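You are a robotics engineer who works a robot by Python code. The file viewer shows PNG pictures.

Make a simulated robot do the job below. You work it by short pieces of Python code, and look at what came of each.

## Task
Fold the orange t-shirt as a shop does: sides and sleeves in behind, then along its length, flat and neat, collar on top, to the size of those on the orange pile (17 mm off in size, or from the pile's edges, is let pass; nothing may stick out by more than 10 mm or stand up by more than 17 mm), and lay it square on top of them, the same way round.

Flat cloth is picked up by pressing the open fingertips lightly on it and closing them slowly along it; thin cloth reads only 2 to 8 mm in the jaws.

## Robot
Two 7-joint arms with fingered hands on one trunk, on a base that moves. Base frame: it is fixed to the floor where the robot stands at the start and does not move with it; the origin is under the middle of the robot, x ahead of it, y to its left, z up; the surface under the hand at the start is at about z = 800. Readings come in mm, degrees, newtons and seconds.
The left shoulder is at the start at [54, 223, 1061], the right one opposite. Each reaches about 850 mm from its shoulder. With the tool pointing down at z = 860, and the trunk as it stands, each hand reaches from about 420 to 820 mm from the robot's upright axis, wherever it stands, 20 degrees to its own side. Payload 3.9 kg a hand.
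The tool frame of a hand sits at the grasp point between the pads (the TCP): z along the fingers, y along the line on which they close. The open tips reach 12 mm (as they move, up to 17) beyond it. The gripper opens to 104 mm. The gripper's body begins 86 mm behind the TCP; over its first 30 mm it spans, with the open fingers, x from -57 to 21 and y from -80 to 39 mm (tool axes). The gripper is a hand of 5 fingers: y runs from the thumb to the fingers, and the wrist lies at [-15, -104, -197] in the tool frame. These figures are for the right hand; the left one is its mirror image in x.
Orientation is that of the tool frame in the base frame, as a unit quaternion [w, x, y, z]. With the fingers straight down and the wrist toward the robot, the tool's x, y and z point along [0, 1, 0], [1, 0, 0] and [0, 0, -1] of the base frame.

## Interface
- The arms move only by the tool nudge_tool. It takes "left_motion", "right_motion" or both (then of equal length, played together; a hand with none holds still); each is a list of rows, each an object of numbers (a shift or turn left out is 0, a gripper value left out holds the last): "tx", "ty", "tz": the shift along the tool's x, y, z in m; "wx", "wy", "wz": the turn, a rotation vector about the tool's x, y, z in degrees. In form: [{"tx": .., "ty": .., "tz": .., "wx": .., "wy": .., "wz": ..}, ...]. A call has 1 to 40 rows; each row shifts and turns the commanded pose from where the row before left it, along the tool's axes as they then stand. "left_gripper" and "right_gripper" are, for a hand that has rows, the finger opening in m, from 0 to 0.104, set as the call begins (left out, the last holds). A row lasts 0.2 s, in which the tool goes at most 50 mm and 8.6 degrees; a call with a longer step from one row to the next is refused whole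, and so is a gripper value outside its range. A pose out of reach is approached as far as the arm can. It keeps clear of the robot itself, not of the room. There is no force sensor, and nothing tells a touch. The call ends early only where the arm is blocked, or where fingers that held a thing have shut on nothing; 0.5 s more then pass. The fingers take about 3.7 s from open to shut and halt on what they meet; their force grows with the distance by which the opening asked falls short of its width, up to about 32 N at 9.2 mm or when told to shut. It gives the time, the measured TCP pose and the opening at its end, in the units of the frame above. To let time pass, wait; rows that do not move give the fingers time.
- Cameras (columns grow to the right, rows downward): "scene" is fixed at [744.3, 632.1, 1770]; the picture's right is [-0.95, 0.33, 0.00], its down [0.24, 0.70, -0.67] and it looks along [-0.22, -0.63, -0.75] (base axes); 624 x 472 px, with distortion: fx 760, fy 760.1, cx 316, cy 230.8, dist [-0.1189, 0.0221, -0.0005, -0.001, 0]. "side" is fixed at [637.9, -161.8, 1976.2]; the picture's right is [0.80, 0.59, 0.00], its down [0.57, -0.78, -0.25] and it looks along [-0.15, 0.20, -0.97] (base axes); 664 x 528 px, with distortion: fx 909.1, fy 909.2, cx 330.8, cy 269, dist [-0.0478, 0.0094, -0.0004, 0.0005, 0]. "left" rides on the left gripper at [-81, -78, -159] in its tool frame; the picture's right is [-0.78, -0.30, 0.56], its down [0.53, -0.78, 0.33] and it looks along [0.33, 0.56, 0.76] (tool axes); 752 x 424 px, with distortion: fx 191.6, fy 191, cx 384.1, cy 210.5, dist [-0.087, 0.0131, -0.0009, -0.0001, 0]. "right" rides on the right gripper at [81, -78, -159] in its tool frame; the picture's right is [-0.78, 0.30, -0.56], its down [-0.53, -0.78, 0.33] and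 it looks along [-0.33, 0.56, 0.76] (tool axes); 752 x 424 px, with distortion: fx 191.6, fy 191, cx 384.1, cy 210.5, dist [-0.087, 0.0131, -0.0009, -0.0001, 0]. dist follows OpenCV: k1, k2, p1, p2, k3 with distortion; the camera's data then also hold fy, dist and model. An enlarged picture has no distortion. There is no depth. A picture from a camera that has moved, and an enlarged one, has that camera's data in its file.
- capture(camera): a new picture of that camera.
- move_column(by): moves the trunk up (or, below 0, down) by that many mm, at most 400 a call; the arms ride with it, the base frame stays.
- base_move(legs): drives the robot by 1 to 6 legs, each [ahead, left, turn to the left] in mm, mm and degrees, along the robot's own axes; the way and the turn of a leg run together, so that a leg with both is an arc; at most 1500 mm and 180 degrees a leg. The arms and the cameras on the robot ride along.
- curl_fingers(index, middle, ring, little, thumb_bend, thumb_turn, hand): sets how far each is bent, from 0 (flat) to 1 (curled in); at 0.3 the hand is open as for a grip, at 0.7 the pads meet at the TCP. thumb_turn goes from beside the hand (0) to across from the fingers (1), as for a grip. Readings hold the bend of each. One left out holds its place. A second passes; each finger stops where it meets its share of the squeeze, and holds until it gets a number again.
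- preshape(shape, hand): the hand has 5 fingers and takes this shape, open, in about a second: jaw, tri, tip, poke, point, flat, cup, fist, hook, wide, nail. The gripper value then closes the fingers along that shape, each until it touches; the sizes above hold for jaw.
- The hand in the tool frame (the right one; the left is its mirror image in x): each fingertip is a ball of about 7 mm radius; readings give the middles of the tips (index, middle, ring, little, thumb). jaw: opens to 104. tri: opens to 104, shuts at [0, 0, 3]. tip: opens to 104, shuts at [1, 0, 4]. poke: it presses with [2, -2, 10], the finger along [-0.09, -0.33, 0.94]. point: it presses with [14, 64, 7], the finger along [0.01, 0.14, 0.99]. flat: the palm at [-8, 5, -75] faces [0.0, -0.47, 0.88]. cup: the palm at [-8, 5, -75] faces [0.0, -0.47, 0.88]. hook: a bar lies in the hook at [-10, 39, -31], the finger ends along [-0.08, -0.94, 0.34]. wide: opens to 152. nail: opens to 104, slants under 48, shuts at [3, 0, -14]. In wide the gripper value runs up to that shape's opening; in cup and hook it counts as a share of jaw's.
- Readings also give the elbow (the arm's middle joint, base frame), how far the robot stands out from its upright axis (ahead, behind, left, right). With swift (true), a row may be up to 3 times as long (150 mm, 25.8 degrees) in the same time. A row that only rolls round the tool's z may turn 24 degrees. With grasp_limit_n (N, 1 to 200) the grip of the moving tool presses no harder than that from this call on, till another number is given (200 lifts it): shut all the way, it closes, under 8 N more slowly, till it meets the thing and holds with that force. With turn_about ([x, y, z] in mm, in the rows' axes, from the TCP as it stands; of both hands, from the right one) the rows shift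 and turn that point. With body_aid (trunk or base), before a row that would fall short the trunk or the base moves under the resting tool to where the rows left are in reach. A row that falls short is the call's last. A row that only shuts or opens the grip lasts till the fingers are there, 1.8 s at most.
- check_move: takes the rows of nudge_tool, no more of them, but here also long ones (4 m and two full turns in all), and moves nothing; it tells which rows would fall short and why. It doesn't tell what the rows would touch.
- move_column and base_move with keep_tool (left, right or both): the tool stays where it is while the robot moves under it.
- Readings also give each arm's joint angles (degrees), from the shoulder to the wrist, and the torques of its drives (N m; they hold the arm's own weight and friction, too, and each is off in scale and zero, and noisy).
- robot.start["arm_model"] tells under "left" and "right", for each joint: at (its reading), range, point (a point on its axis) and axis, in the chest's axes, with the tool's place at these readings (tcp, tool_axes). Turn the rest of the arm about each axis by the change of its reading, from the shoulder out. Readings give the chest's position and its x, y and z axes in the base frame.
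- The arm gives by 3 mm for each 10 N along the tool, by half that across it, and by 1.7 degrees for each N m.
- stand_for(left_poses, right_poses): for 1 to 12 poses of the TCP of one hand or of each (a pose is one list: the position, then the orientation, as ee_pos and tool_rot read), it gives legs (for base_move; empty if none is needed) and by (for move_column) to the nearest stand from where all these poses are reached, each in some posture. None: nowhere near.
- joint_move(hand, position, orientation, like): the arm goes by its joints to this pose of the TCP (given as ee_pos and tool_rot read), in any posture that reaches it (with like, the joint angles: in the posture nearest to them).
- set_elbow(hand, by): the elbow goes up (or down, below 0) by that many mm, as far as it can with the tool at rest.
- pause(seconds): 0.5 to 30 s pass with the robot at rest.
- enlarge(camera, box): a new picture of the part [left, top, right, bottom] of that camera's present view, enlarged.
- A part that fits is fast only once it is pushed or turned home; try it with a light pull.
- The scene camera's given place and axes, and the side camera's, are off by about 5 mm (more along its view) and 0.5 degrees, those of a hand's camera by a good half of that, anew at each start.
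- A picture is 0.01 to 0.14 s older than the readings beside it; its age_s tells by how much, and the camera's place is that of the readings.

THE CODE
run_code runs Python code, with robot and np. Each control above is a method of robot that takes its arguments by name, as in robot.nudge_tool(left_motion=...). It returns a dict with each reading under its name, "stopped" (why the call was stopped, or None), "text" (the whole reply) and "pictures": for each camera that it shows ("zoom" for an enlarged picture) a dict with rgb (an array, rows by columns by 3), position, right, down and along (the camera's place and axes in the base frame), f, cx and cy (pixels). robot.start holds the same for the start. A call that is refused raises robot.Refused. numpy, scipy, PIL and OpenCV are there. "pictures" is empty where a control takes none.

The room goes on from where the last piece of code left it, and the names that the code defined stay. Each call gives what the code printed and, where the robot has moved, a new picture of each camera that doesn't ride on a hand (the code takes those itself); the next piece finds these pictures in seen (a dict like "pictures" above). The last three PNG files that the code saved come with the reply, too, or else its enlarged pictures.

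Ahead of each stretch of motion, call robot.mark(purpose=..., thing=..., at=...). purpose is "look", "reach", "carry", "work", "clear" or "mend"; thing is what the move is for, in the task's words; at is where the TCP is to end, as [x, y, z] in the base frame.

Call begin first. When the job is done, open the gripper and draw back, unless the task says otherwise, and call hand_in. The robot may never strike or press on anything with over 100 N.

Request:
begin()

```text
The code runs in /workdir/runs/start0.
clock: 0.0
left_ee_pos: [465.1, 211.2, 1037.4]
left_tool_rot: [-0.001, 0.707, 0.707, -0.001]
left_gripper_width: 103.6
left_shape: jaw
left_bend: [0.3, 0.3, 0.3, 0.3, 0.3, 0.97]
left_fingertips: [[-5.8, 58.2, 2.6], [10.6, 59.2, 3.4], [27.8, 59.0, 0.2], [43.6, 57.0, -19.3], [0.0, -59.2, 1.8]]
left_joint angles: [109.7, 54.6, -67.1, 119.7, 77.6, -98.2, 61.2]
left_joint torques: [10.81, -2.3, 5.89, -0.78, -0.71, 0.39, 0.17]
left_elbow: [253.0, 480.0, 1108.0]
right_ee_pos: [451.6, -181.6, 1031.2]
right_tool_rot: [-0.001, 0.707, 0.707, -0.001]
right_gripper_width: 103.6
right_shape: jaw
right_bend: [0.3, 0.3, 0.3, 0.3, 0.3, 0.97]
right_fingertips: [[5.7, 58.1, 2.3], [-11.8, 59.5, 4.3], [-28.3, 58.8, 0.3], [-43.7, 56.7, -19.4], [-0.5, -58.5, 2.2]]
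right_joint angles: [114.1, 51.7, -72.6, 122.7, -101.2, 97.2, -111.7]
right_joint torques: [7.25, -1.11, 5.71, -2.58, -0.88, -0.33, -0.06]
right_elbow: [262.0, -468.0, 1125.0]
trunk travel left (down, up): [-184.0, 207.0]
robot x, y, heading: [0.2, -2.7, 0.1]
stands out: [540.0, 420.0, 550.0, 540.0]
chest position: [16.0, 0.1, 1066.8]
chest axes: [[0.988, 0.0, -0.1543], [0.0, 1.0, -0.0001], [0.1543, 0.0001, 0.988]]
at 0 s; pictures: scene, side
```

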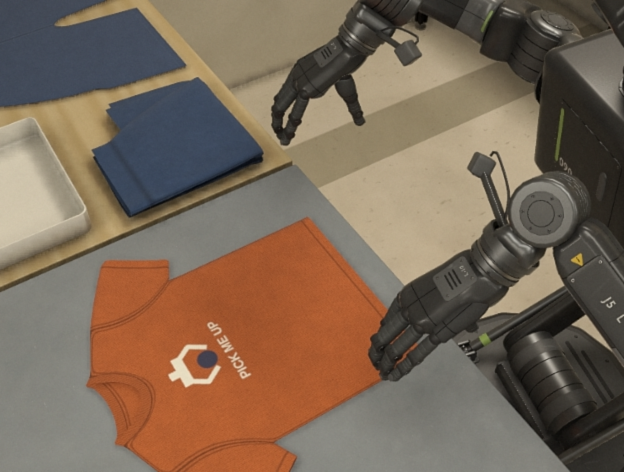

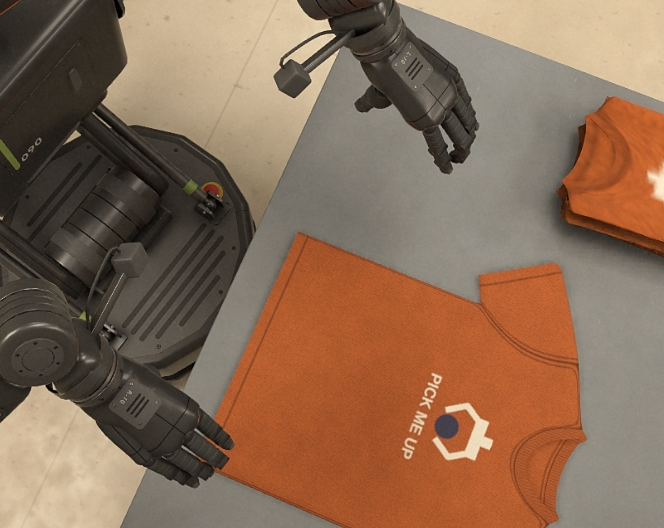

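```python
import numpy as np, cv2, json
from PIL import Image
print(robot.start.keys())
for k,v in robot.start['pictures'].items():
    print(k, {a:(b if a!='rgb' else b.shape) for a,b in v.items()})
P={}
for c in ['scene','side','left','right']:
    r=robot.capture(camera=c)
    P[c]=r['pictures'][c]
    print(c,{a:(b if a!='rgb' else b.shape) for a,b in P[c].items()})
Image.fromarray(P['left']['rgb']).resize((1504,848),Image.LANCZOS).save('l.png')
Image.fromarray(P['right']['rgb']).resize((1504,848),Image.LANCZOS).save('r.png')
print(robot.start['arm_model'])
```

```text
dict_keys(['stopped', 'text', 'clock', 'left_ee_pos', 'left_tool_rot', 'left_gripper_width', 'left_shape', 'left_bend', 'left_fingertips', 'left_joint angles', 'left_joint torques', 'left_elbow', 'right_ee_pos', 'right_tool_rot', 'right_gripper_width', 'right_shape', 'right_bend', 'right_fingertips', 'right_joint angles', 'right_joint torques', 'right_elbow', 'trunk travel left (down, up)', 'robot x, y, heading', 'stands out', 'chest position', 'chest axes', 'pictures', 'arm_model'])
scene {'position': array([ 744.3,  632.1, 1770. ]), 'right': array([-0.9452,  0.3266,  0.    ]), 'down': array([ 0.2434,  0.7044, -0.6668]), 'along': array([-0.2178, -0.6303, -0.7452]), 'f': 760.0, 'cx': 316.0, 'cy': 230.8, 'fy': 760.1, 'dist': array([-0.1189,  0.0221, -0.0005, -0.001 ,  0.    ]), 'model': 'radial', 'age_s': 0.116, 'rgb': (472, 624, 3)}
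right {'position': array([ 373.6,  -99.8, 1191. ]), 'right': array([ 0.2965, -0.776 ,  0.5566]), 'down': array([-0.7776, -0.5346, -0.331 ]), 'along': array([ 0.5544, -0.3347, -0.7619]), 'f': 191.6, 'cx': 384.1, 'cy': 210.5, 'fy': 191.0, 'dist': array([-0.087 ,  0.0131, -0.0009, -0.0001,  0.    ]), 'model': 'radial', 'age_s': 0.11, 'rgb': (424, 752, 3)}
left {'position': array([ 387.4,  131.7, 1196.9]), 'right': array([-0.2974, -0.7766, -0.5554]), 'down': array([-0.7773,  0.5348, -0.3315]), 'along': array([ 0.5545,  0.333 , -0.7626]), 'f': 191.6, 'cx': 384.1, 'cy': 210.5, 'fy': 191.0, 'dist': array([-0.087 ,  0.0131, -0.0009, -0.0001,  0.    ]), 'model': 'radial', 'age_s': 0.096, 'rgb': (424, 752, 3)}
side {'position': array([ 637.9, -161.8, 1976.2]), 'right': array([0.8048, 0.5935, 0.    ]), 'down': array([ 0.574 , -0.7783, -0.2547]), 'along': array([-0.1512,  0.205 , -0.967 ]), 'f': 909.1, 'cx': 330.8, 'cy': 269.0, 'fy': 909.2, 'dist': array([-0.0478,  0.0094, -0.0004,  0.0005,  0.    ]), 'model': 'radial', 'age_s': 0.099, 'rgb': (528, 664, 3)}
scene {'position': array([ 744.3,  632.1, 1770. ]), 'right': array([-0.9452,  0.3266,  0.    ]), 'down': array([ 0.2434,  0.7044, -0.6668]), 'along': array([-0.2178, -0.6303, -0.7452]), 'f': 760.0, 'cx': 316.0, 'cy': 230.8, 'fy': 760.1, 'dist': array([-0.1189,  0.0221, -0.0005, -0.001 ,  0.    ]), 'model': 'radial', 'age_s': 0.116, 'rgb': (472, 624, 3)}
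side {'position': array([ 637.9, -161.8, 1976.2]), 'right': array([0.8048, 0.5935, 0.    ]), 'down': array([ 0.574 , -0.7783, -0.2547]), 'along': array([-0.1512,  0.205 , -0.967 ]), 'f': 909.1, 'cx': 330.8, 'cy': 269.0, 'fy': 909.2, 'dist': array([-0.0478,  0.0094, -0.0004,  0.0005,  0.    ]), 'model': 'radial', 'age_s': 0.099, 'rgb': (528, 664, 3)}
left {'position': array([ 387.4,  131.7, 1196.9]), 'right': array([-0.2974, -0.7766, -0.5554]), 'down': array([-0.7773,  0.5348, -0.3315]), 'along': array([ 0.5545,  0.333 , -0.7626]), 'f': 191.6, 'cx': 384.1, 'cy': 210.5, 'fy': 191.0, 'dist': array([-0.087 ,  0.0131, -0.0009, -0.0001,  0.    ]), 'model': 'radial', 'age_s': 0.096, 'rgb': (424, 752, 3)}
right {'position': array([ 373.6,  -99.8, 1191. ]), 'right': array([ 0.2965, -0.776 ,  0.5566]), 'down': array([-0.7776, -0.5346, -0.331 ]), 'along': array([ 0.5544, -0.3347, -0.7619]), 'f': 191.6, 'cx': 384.1, 'cy': 210.5, 'fy': 191.0, 'dist': array([-0.087 ,  0.0131, -0.0009, -0.0001,  0.    ]), 'model': 'radial', 'age_s': 0.11, 'rgb': (424, 752, 3)}
{'left': {'at': [109.69, 54.63, -67.11, 119.7, 77.65, -98.17, 61.2], 'range': [[-66.0, 170.0], [-23.0, 147.0], [-147.0, 147.0], [2.0, 144.0], [-164.0, 164.0], [-115.0, 115.0], [-172.0, 172.0]], 'point': [[38.3, 153.4, 0.5], [38.3, 222.9, 0.5], [91.8, 303.1, 19.7], [228.2, 479.4, 77.0], [265.6, 404.4, 129.3], [312.9, 226.0, 220.1], [352.4, 226.0, 181.8]], 'axis': [[0.0, -1.0, -0.0001], [-0.3383, -0.0001, 0.941], [-0.5447, -0.8154, -0.1959], [0.6101, -0.2251, -0.7597], [-0.2299, 0.8673, -0.4416], [-0.6101, -0.4819, -0.6289], [-0.7179, 0.0003, 0.6962]], 'slides': [False, False, False, False, False, False, False], 'tcp': [446.6, 210.9, 41.4], 'tool_axes': [[0.0001, 1.0, -0.0003], [0.988, -0.0001, 0.1543], [0.1543, -0.0003, -0.988]]},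 'right': {'at': [114.09, 51.75, -72.57, 122.72, -101.18, 97.16, -111.75], 'range': [[-66.0, 170.0], [-23.0, 147.0], [-147.0, 147.0], [2.0, 144.0], [-164.0, 164.0], [-115.0, 115.0], [-172.0, 172.0]], 'point': [[38.3, -153.7, 0.4], [38.3, -223.2, 0.4], [93.8, -300.3, 25.3], [234.6, -468.6, 95.1], [266.2, -386.3, 139.6], [300.5, -196.8, 211.8], [340.0, -196.8, 173.5]], 'axis': [[0.0, -1.0, -0.0001], [0.4095, 0.0001, -0.9123], [0.5649, -0.7853, 0.2535], [-0.6053, -0.1855, 0.7741], [0.1666, 0.9214, 0.3511], [-0.6462, 0.3709, -0.6669], [0.7182, 0.0, -0.6959]], 'slides': [False, False, False, False, False, False, False], 'tcp': [434.2, -181.8, 33.1], 'tool_axes': [[0.0002, 1.0, 0.0003], [0.988, -0.0003, 0.1548], [0.1548, 0.0003, -0.988]]}}
at 0 s; pictures: l.png, r.png
```

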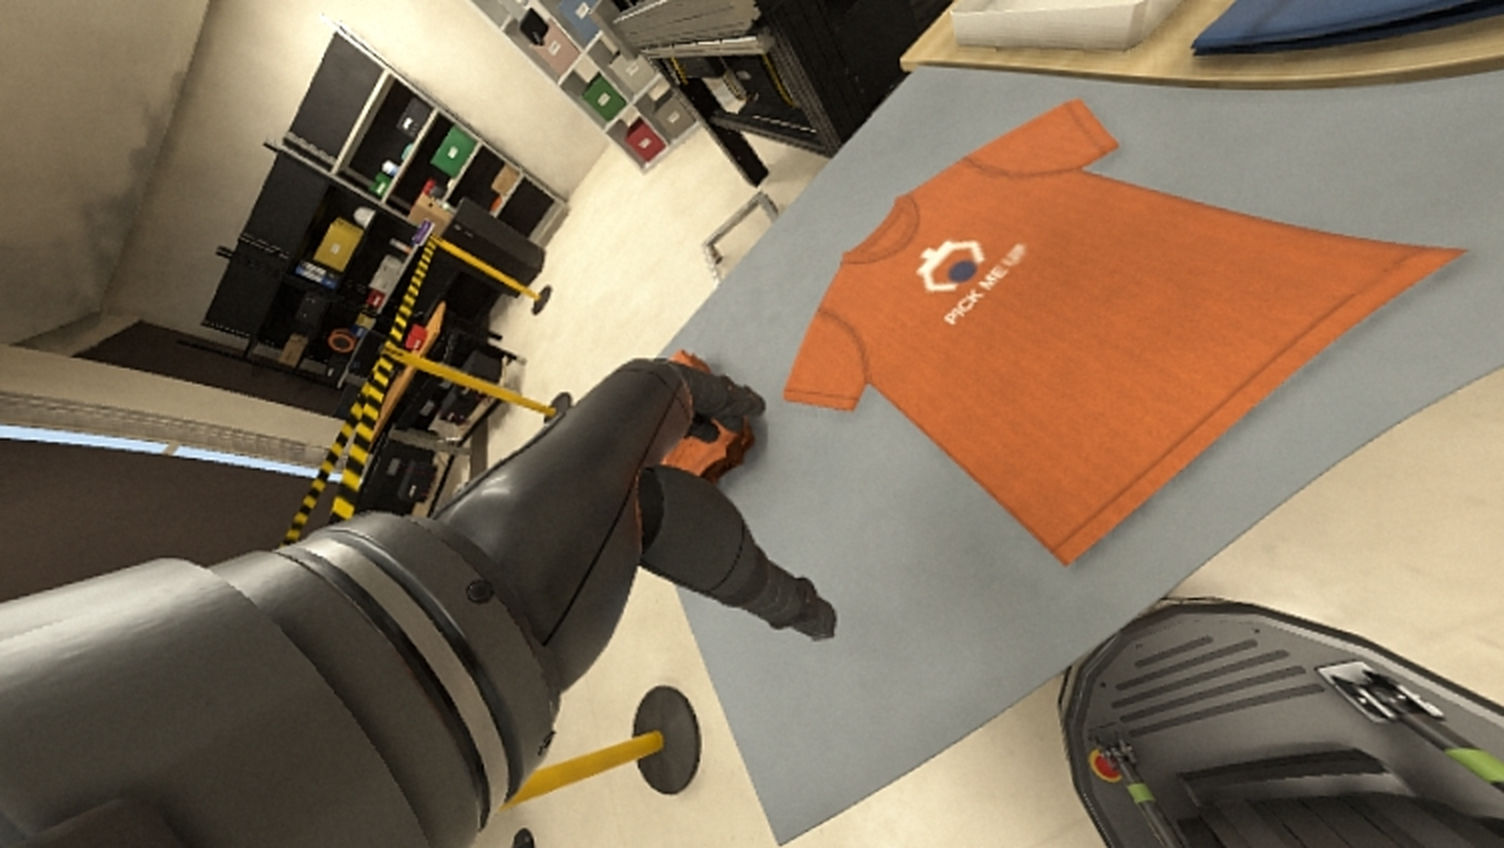

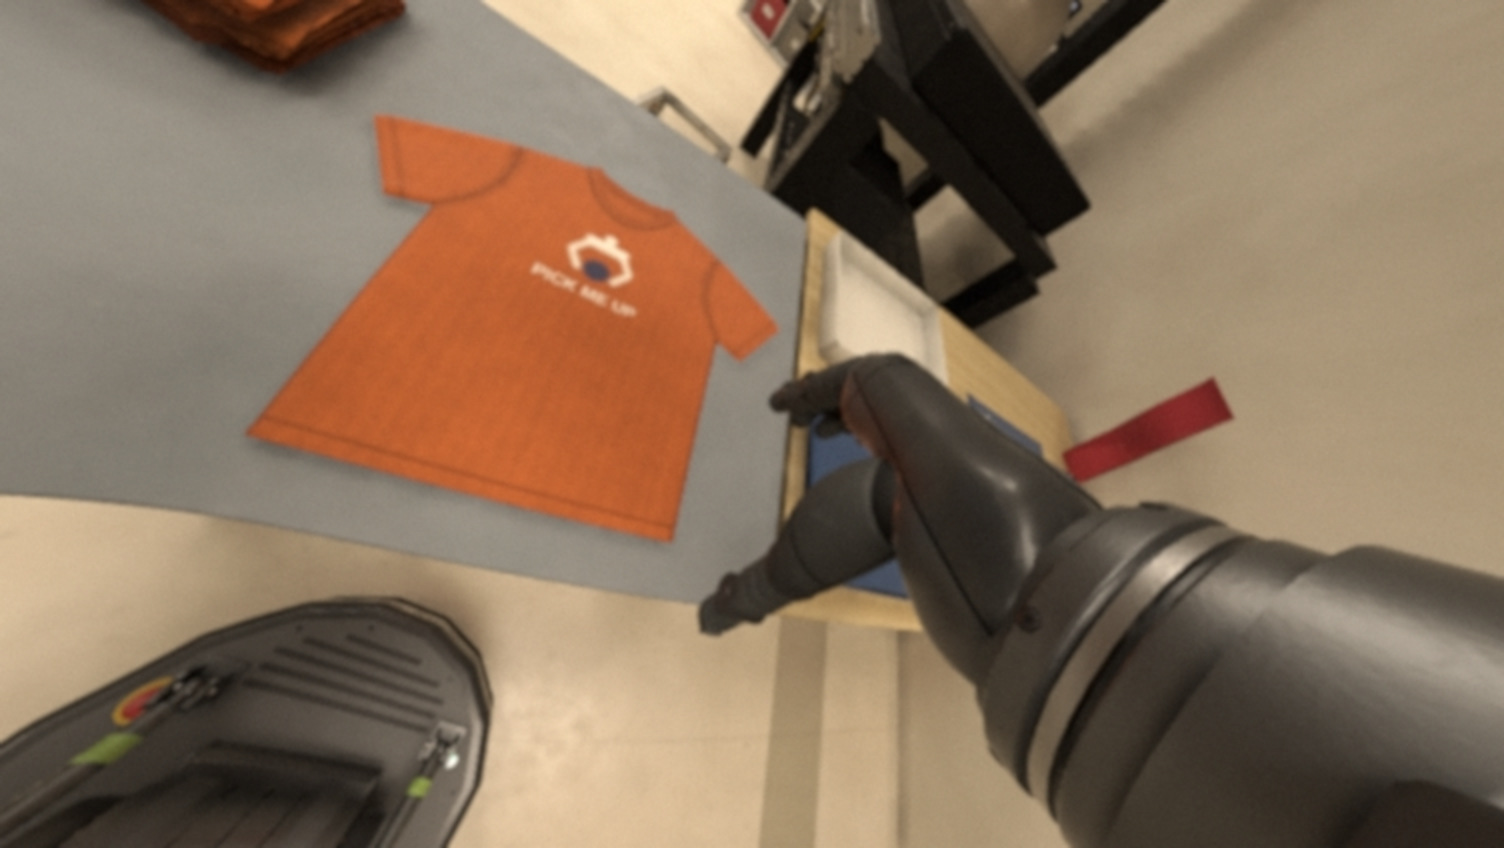

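```python
from PIL import ImageDraw
from scipy.spatial.transform import Rotation as Rot
def camR(p):
    return np.array([p['right'],p['down'],p['along']],float)
def proj(p,X):
    X=np.asarray(X,float); sh=X.shape[:-1]
    Xc=(X.reshape(-1,3)-np.array(p['position']))@camR(p).T
    z=Xc[:,2]; x=Xc[:,0]/z; y=Xc[:,1]/z
    d=p.get('dist')
    if d is not None and len(d):
        k1,k2,p1,p2,k3=d
        r2=x*x+y*y
        f=1+k1*r2+k2*r2**2+k3*r2**3
        xd=x*f+2*p1*x*y+p2*(r2+2*x*x); yd=y*f+p1*(r2+2*y*y)+2*p2*x*y
    else: xd,yd=x,y
    u=xd*p['f']+p['cx']; v=yd*p.get('fy',p['f'])+p['cy']
    u[z<=1]=-1e4
    return np.stack([u,v],-1).reshape(sh+(2,))
def ray(p,uv):
    uv=np.asarray(uv,float).reshape(-1,2)
    xd=(uv[:,0]-p['cx'])/p['f']; yd=(uv[:,1]-p['cy'])/p.get('fy',p['f'])
    x,y=xd.copy(),yd.copy()
    d=p.get('dist')
    if d is not None and len(d):
        k1,k2,p1,p2,k3=d
        for i in range(200):
            r2=x*x+y*y
            f=1+k1*r2+k2*r2**2+k3*r2**3
            x=0.5*x+0.5*(xd-(2*p1*x*y+p2*(r2+2*x*x)))/f; y=0.5*y+0.5*(yd-(p1*(r2+2*y*y)+2*p2*x*y))/f
    D=np.stack([x,y,np.ones_like(x)],-1)@camR(p)
    return D/np.linalg.norm(D,axis=1,keepdims=True)
def unproj(p,uv,z=800):
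    D=ray(p,uv); o=np.array(p['position'])
    t=(z-o[2])/D[:,2]
    return np.squeeze(o+D*t[:,None])
def tri(obs):
    A=np.zeros((3,3)); b=np.zeros(3)
    for p,uv in obs:
        d=ray(p,uv)[0]; M=np.eye(3)-np.outer(d,d); A+=M; b+=M@np.array(p['position'])
    X=np.linalg.solve(A,b)
    return X,[np.round(proj(p,X)-np.array(uv),1) for p,uv in obs]
def ortho(p,z=800,xr=(250,1150),yr=(-500,750),s=1.0,grid=50,name=None):
    # picture: up = +x, left = +y
    xs=np.arange(xr[1],xr[0],-1/s); ys=np.arange(yr[1],yr[0],-1/s)
    Y,X=np.meshgrid(ys,xs)
    uv=proj(p,np.stack([X,Y,np.full_like(X,z)],-1)).astype(np.float32)
    im=cv2.remap(np.ascontiguousarray(p['rgb']),uv[...,0],uv[...,1],cv2.INTER_CUBIC)
    I=Image.fromarray(im)
    if grid:
        d=ImageDraw.Draw(I,'RGBA')
        for x in range(int(np.ceil(xr[0]/grid))*grid,int(xr[1])+1,grid):
            r=(xr[1]-x)*s; d.line([(0,r),(I.width,r)],fill=(0,255,255,70)); d.text((2,r+1),str(x),fill=(255,255,0,255))
        for y in range(int(np.ceil(yr[0]/grid))*grid,int(yr[1])+1,grid):
            c=(yr[1]-y)*s; d.line([(c,0),(c,I.height)],fill=(0,255,255,70)); d.text((c+2,2),str(y),fill=(255,255,0,255))
    if name: I.save(name)
    return I
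ortho(P['side'],name='o1.png'); ortho(P['scene'],name='o2.png'); ortho(P['left'],name='o3.png')
```

```text
at 0 s; pictures: o1.png, o2.png, o3.png
```

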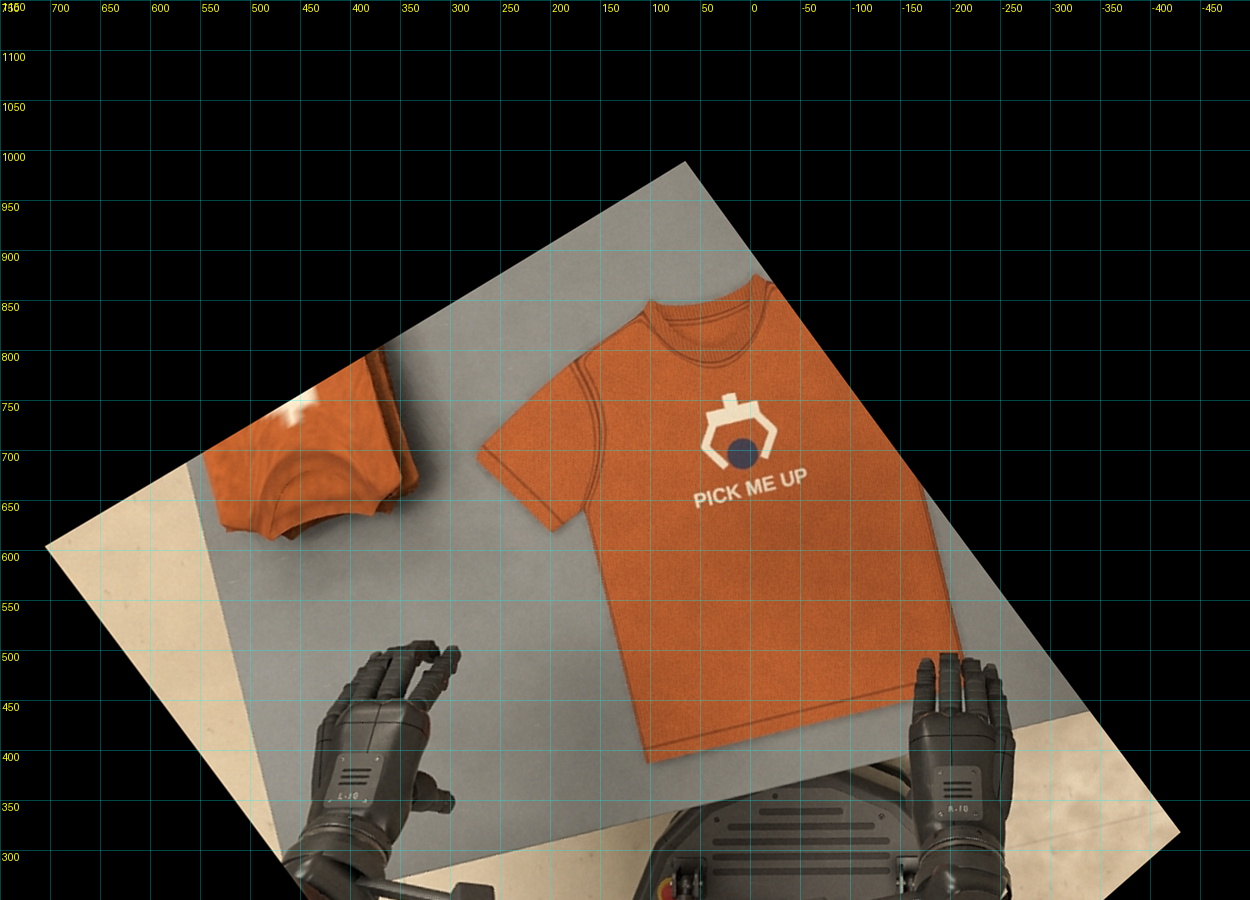

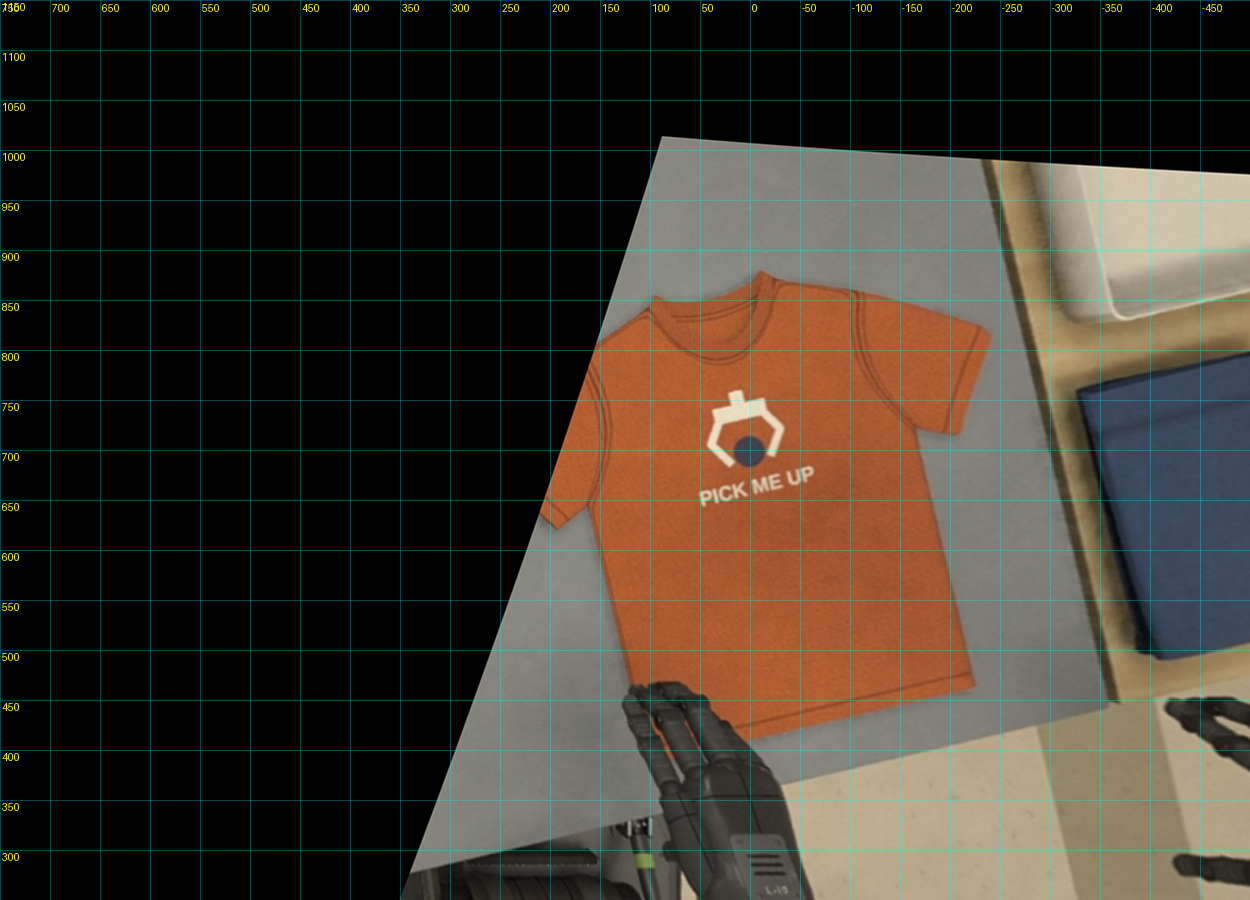

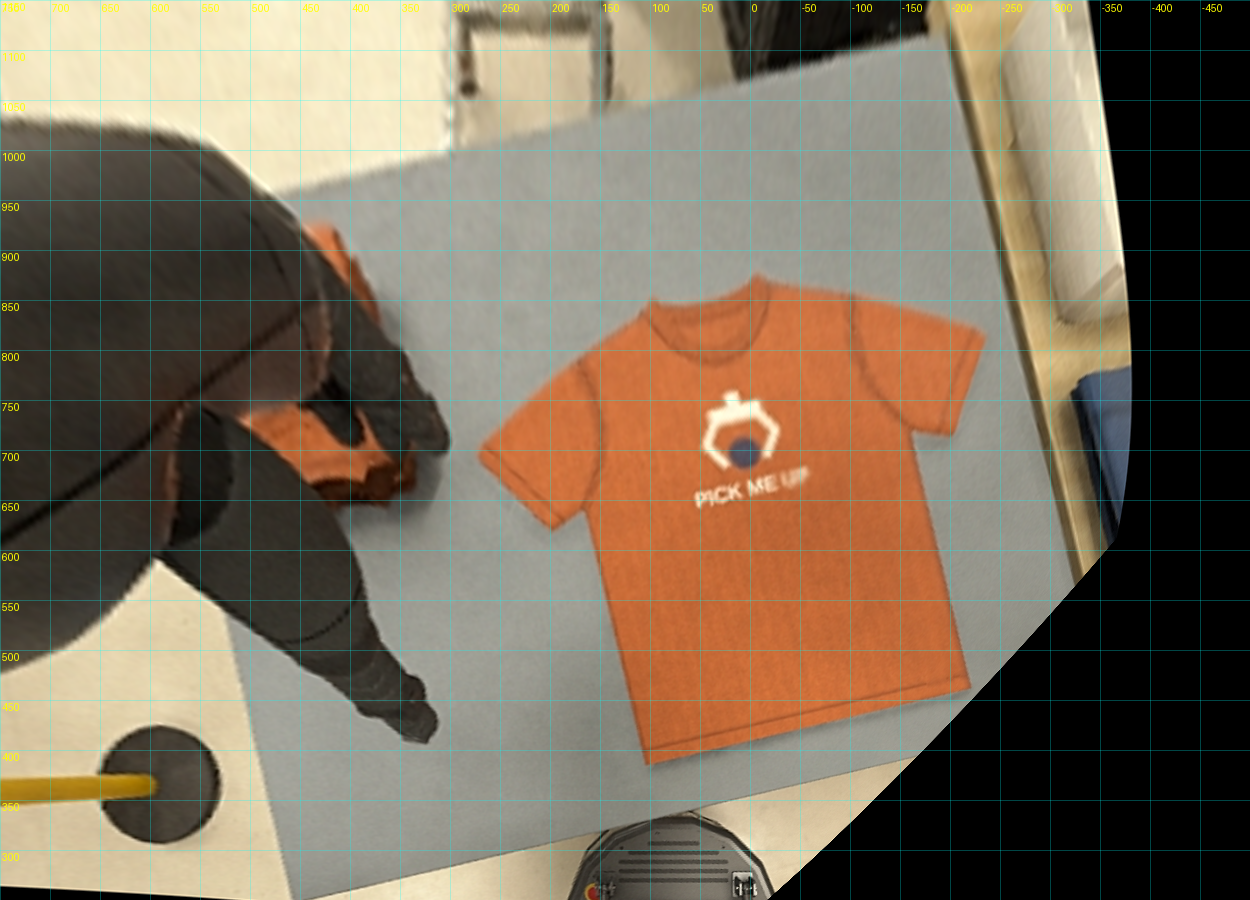

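```python
Z={}
Z['side_pile']=robot.enlarge(camera='side',box=[524,80,664,280])['pictures']['zoom']
Z['right_pile']=robot.enlarge(camera='right',box=[40,0,220,80])['pictures']['zoom']
Z['left_pile']=robot.enlarge(camera='left',box=[310,160,410,260])['pictures']['zoom']
for k,v in Z.items():
    print(k,{a:(b if a!='rgb' else b.shape) for a,b in v.items()})
    Image.fromarray(v['rgb']).save(k+'.png')
```

```text
side_pile {'position': array([ 637.9, -161.8, 1976.2]), 'right': array([0.8048, 0.5935, 0.    ]), 'down': array([ 0.574 , -0.7783, -0.2547]), 'along': array([-0.1512,  0.205 , -0.967 ]), 'f': 2361.6, 'cx': -235.0, 'cy': 494.5, 'age_s': 0.099, 'rgb': (524, 664, 3)}
right_pile {'position': array([ 373.6,  -99.8, 1191. ]), 'right': array([ 0.2965, -0.776 ,  0.5566]), 'down': array([-0.7776, -0.5346, -0.331 ]), 'along': array([ 0.5544, -0.3347, -0.7619]), 'f': 693.9, 'cx': 1410.7, 'cy': 913.9, 'age_s': 0.11, 'rgb': (421, 752, 3)}
left_pile {'position': array([ 387.4,  131.7, 1196.9]), 'right': array([-0.2974, -0.7766, -0.5554]), 'down': array([-0.7773,  0.5348, -0.3315]), 'along': array([ 0.5545,  0.333 , -0.7626]), 'f': 788.2, 'cx': 477.7, 'cy': 212.1, 'age_s': 0.096, 'rgb': (421, 752, 3)}
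at 0 s; pictures: side_pile.png, right_pile.png, left_pile.png
```

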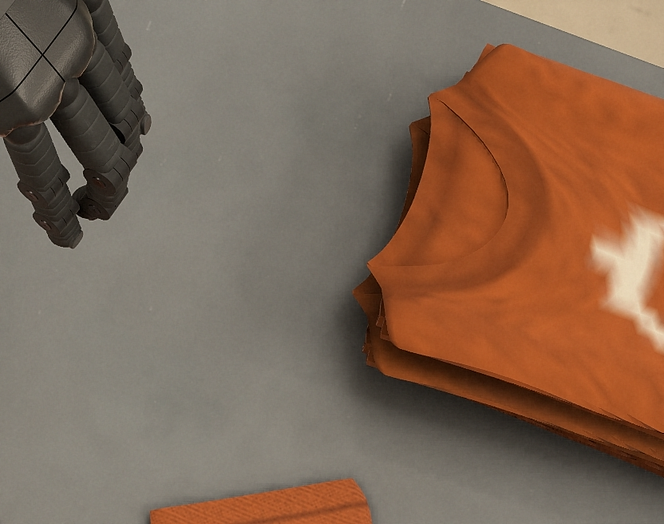

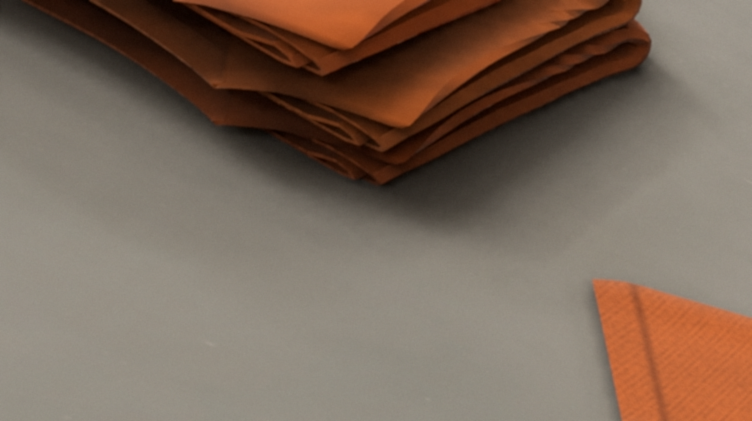

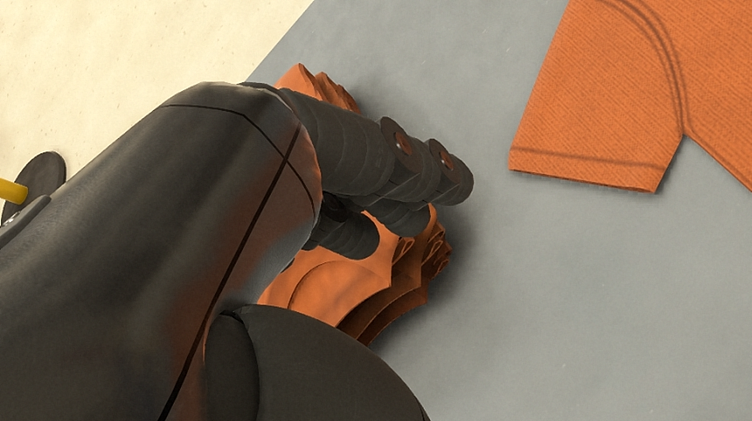

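```python
Z['a']=robot.enlarge(camera='scene',box=[70,350,190,460])['pictures']['zoom']
Z['b']=robot.enlarge(camera='left',box=[470,220,600,300])['pictures']['zoom']
Z['c']=robot.enlarge(camera='right',box=[280,210,400,290])['pictures']['zoom']
for k in 'abc': Image.fromarray(Z[k]['rgb']).save(k+'.png')
```

```text
at 0 s; pictures: a.png, b.png, c.png
```

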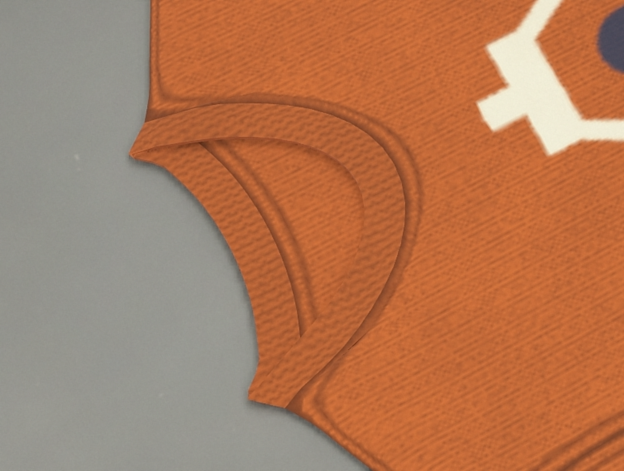

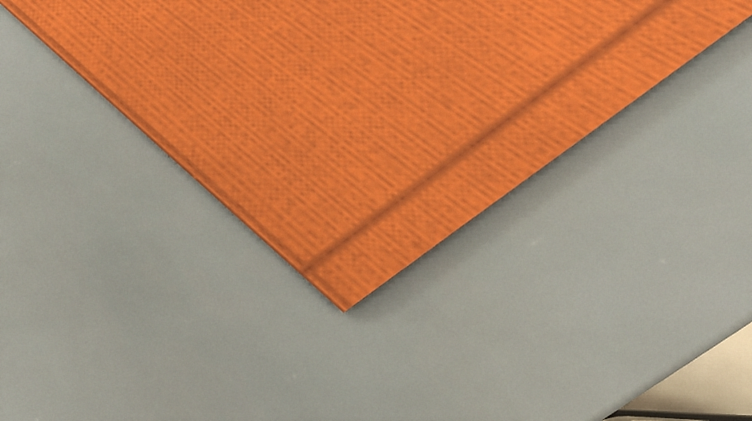

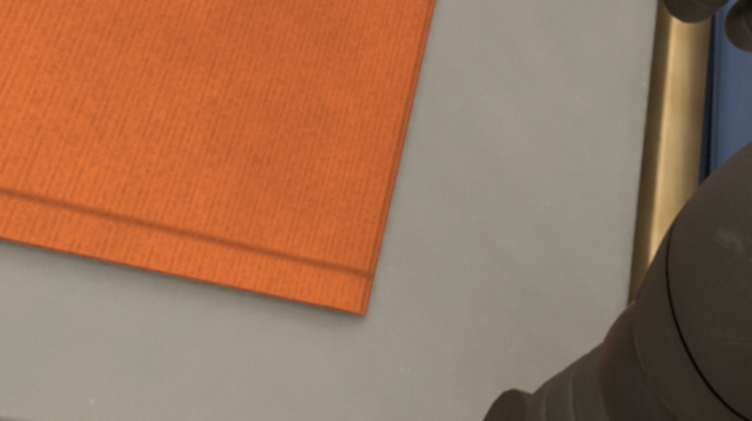

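```python
TH=np.radians(13.2)
def W(u,v,z=800.):
    return np.array([u*np.cos(TH)-v*np.sin(TH),u*np.sin(TH)+v*np.cos(TH),z],float)
def UV(X):
    X=np.asarray(X,float)
    return np.stack([X[...,0]*np.cos(TH)+X[...,1]*np.sin(TH),-X[...,0]*np.sin(TH)+X[...,1]*np.cos(TH),X[...,2]],-1)
feat={'hemL':(387,103),'hemR':(463,-221),'pitL':(642,165),'cuffL':(619,197),'tipL':(692,274),'neckL':(851,100),'neckR':(877,-5),'tipR':(815,-236),'cuffR':(715,-203),'pitR':(721,-163),'dot':(697,7)}
def zoom_at(cam,X,half=30,base=None):
    p=base or P[cam]
    pts=np.array([X+np.array([a,b,0]) for a in(-half,half) for b in(-half,half)])
    uv=proj(p,pts); H,Wd=p['rgb'].shape[:2]
    c=proj(p,X)
    if not(4<c[0]<Wd-4 and 4<c[1]<H-4): return None
    l,t=uv.min(0); r,b=uv.max(0)
    hw=max((r-l)/2,(b-t)/2*Wd/H,Wd/12); hh=hw*H/Wd
    box=[max(0,c[0]-hw),max(0,c[1]-hh),min(Wd,c[0]+hw),min(H,c[1]+hh)]
    return robot.enlarge(camera=cam,box=[int(round(x)) for x in box])['pictures']['zoom']
patch={}
for f,(x,y) in feat.items():
    for cam in P:
        z=zoom_at(cam,np.array([x,y,802.]))
        if z is None: continue
        patch[f,cam]=np.array(ortho(z,z=802,xr=(x-20,x+20),yr=(y-20,y+20),s=3,grid=0))
M=np.zeros((4*124,len(feat)*124,3),np.uint8)
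for i,f in enumerate(feat):
    for j,cam in enumerate(P):
        if (f,cam) in patch:
            a=patch[f,cam][:120,:120].copy(); a[60,:]=a[60,:]//2+np.array([0,100,100],np.uint8); a[:,60]=a[:,60]//2+np.array([0,100,100],np.uint8)
            M[j*124:j*124+a.shape[0],i*124:i*124+a.shape[1]]=a
Image.fromarray(M).save('m.png')
```

```text
at 0 s; pictures: m.png
```

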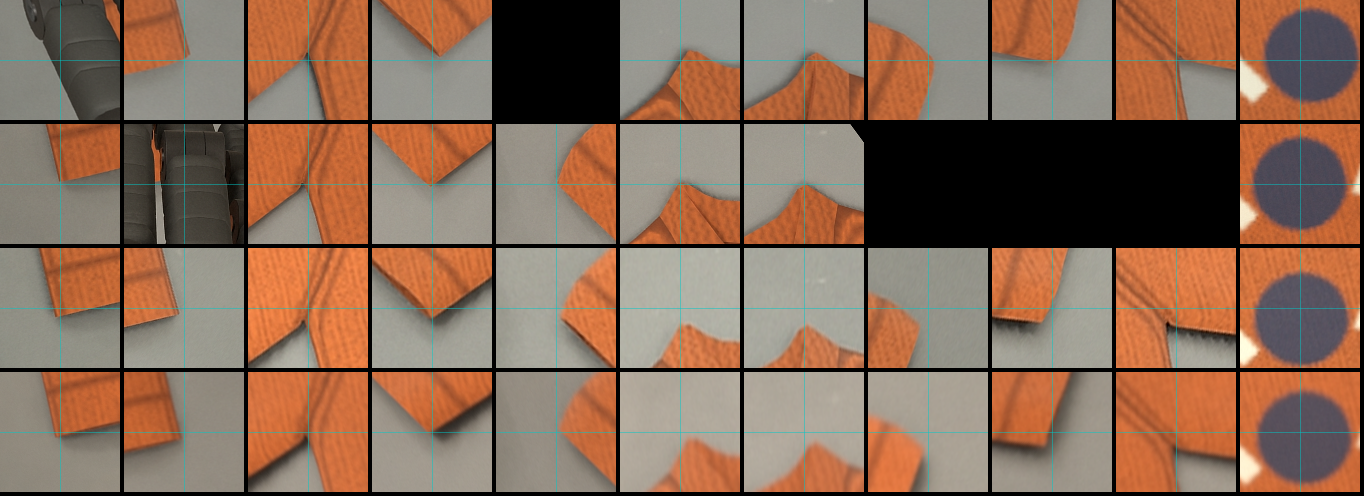

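```python
from scipy.optimize import least_squares
ob={'scene':dict(hemR=(65,55),pitL=(58,54),cuffL=(68,55),neckL=(69,49),neckR=(71,52),tipR=(66,61),cuffR=(68,60),pitR=(62,61),dot=(71,55)),
'side':dict(hemL=(63,57),pitL=(56,61),cuffL=(61,61),tipL=(62,59),neckL=(63,58),neckR=(61,60),dot=(60,60)),
'left':dict(hemL=(57,69),hemR=(54,66),pitL=(55,72),cuffL=(61,70),tipL=(65,70),neckL=(67,76),neckR=(64,77),tipR=(52,78),cuffR=(50,74),pitR=(52,74),dot=(63,71)),
'right':dict(hemL=(57,65),hemR=(57,66),pitL=(57,65),cuffL=(62,59),tipL=(64,57),neckL=(71,65),neckR=(69,70),tipR=(55,77),cuffR=(54,74),pitR=(60,73),dot=(64,65))}
cams=list(P); fn=list(feat)
OBS=[]
for c in ob:
    for f,(a,b) in ob[c].items():
        X=np.array([feat[f][0]+20-b/3,feat[f][1]+20-a/3,802.])
        d=(X-P[c]['position']); d=camR(P[c])@d; OBS.append((c,f,d[:2]/d[2]))
def corr(p,e):
    q=dict(p); R=camR(p)
    q['position']=np.array(p['position'])+R.T@e[:3]
    R2=Rot.from_rotvec(np.radians(e[3:])).as_matrix()@R
    q['right'],q['down'],q['along']=R2
    return q
sig={'scene':[3,3,5,.3,.3,.3],'side':[3,3,5,.3,.3,.3],'left':[1.7,1.7,2.5,.18,.18,.18],'right':[1.7,1.7,2.5,.18,.18,.18]}
def res(x):
    E=x[:24].reshape(4,6); pts=x[24:-1].reshape(-1,3); z0=x[-1]; r=[]
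    for i,c in enumerate(cams): r+=list(E[i]/sig[c])
    Q={c:corr(P[c],E[i]) for i,c in enumerate(cams)}
    for c,f,n in OBS:
        d=camR(Q[c])@(pts[fn.index(f)]-Q[c]['position']); r+=list((d[:2]/d[2]-n)*d[2]/0.6)
    r+=list((pts[:,2]-z0)/1.0)
    return np.array(r)
x0=np.r_[np.zeros(24),np.array([[*feat[f],802] for f in fn]).ravel(),802]
s=least_squares(res,x0); E0=dict(zip(cams,s.x[:24].reshape(4,6)))
cov=np.linalg.inv(s.jac.T@s.jac)
print('z',s.x[-1],np.sqrt(cov[-1,-1]),'cost',s.cost)
for c in cams: print(c,np.round(E0[c],2))
F0={f:p for f,p in zip(fn,s.x[24:-1].reshape(-1,3))}
for f in fn: print(f,np.round(F0[f],1),np.round(UV(F0[f]),1))
```

```text
z 800.0082027699177 2.6765479401514307 cost 14.106312359717592
scene [ 1.13  0.35  2.89  0.1  -0.09  0.06]
side [-0.06 -0.19 -3.65 -0.08  0.05 -0.36]
left [-0.16 -0.8  -0.31 -0.02  0.12 -0.09]
right [-0.7   0.13  0.37 -0.07 -0.05  0.15]
hemL [385.  104.2 799.8] [398.6  13.5 799.8]
hemR [ 462.  -220.5  799.6] [ 399.4 -320.1  799.6]
pitL [640.9 167.2 799.7] [662.1  16.4 799.7]
cuffL [618.1 196.8 800.8] [646.7  50.4 800.8]
tipL [692.4 273.8 800. ] [736.7 108.5 800. ]
neckL [851.4  98.  799.2] [851.3 -99.  799.2]
neckR [876.2  -6.9 799.5] [ 851.5 -206.8  799.5]
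tipR [ 811.3 -234.4  800.5] [ 736.3 -413.5  800.5]
cuffR [ 712.1 -201.   800.5] [ 647.4 -358.3  800.5]
pitR [ 718.2 -161.8  799.9] [ 662.3 -321.5  799.9]
dot [695.6   6.  800.7] [ 678.6 -152.9  800.7]
at 0 s; pictures: none, as the robot has not moved
```

```python
def C(cam,p): return corr(p,E0[cam])
ortho(C('left',P['left']),z=0,xr=(-700,1500),yr=(-1200,1800),s=0.4,grid=200,name='o1.png')
ortho(C('right',P['right']),z=0,xr=(-700,1500),yr=(-1200,1800),s=0.4,grid=200,name='o2.png')
# the red stop button on the base, seen by three cameras
print(tri([(C('left',P['left']),(1105/2,765/2)),(C('right',P['right']),(146/2,702/2)),(C('side',P['side']),(212,191))]))
ortho(C('side',P['side']),z=250,xr=(-400,600),yr=(-500,600),s=0.8,grid=100,name='o3.png')
```

```text
(array([ 80.27373089, 192.24408571, 265.0078175 ]), [array([0.3, 0.6]), array([ 1.1, -1. ]), array([-0.3,  0.1])])
at 0 s; pictures: o1.png, o2.png, o3.png
```

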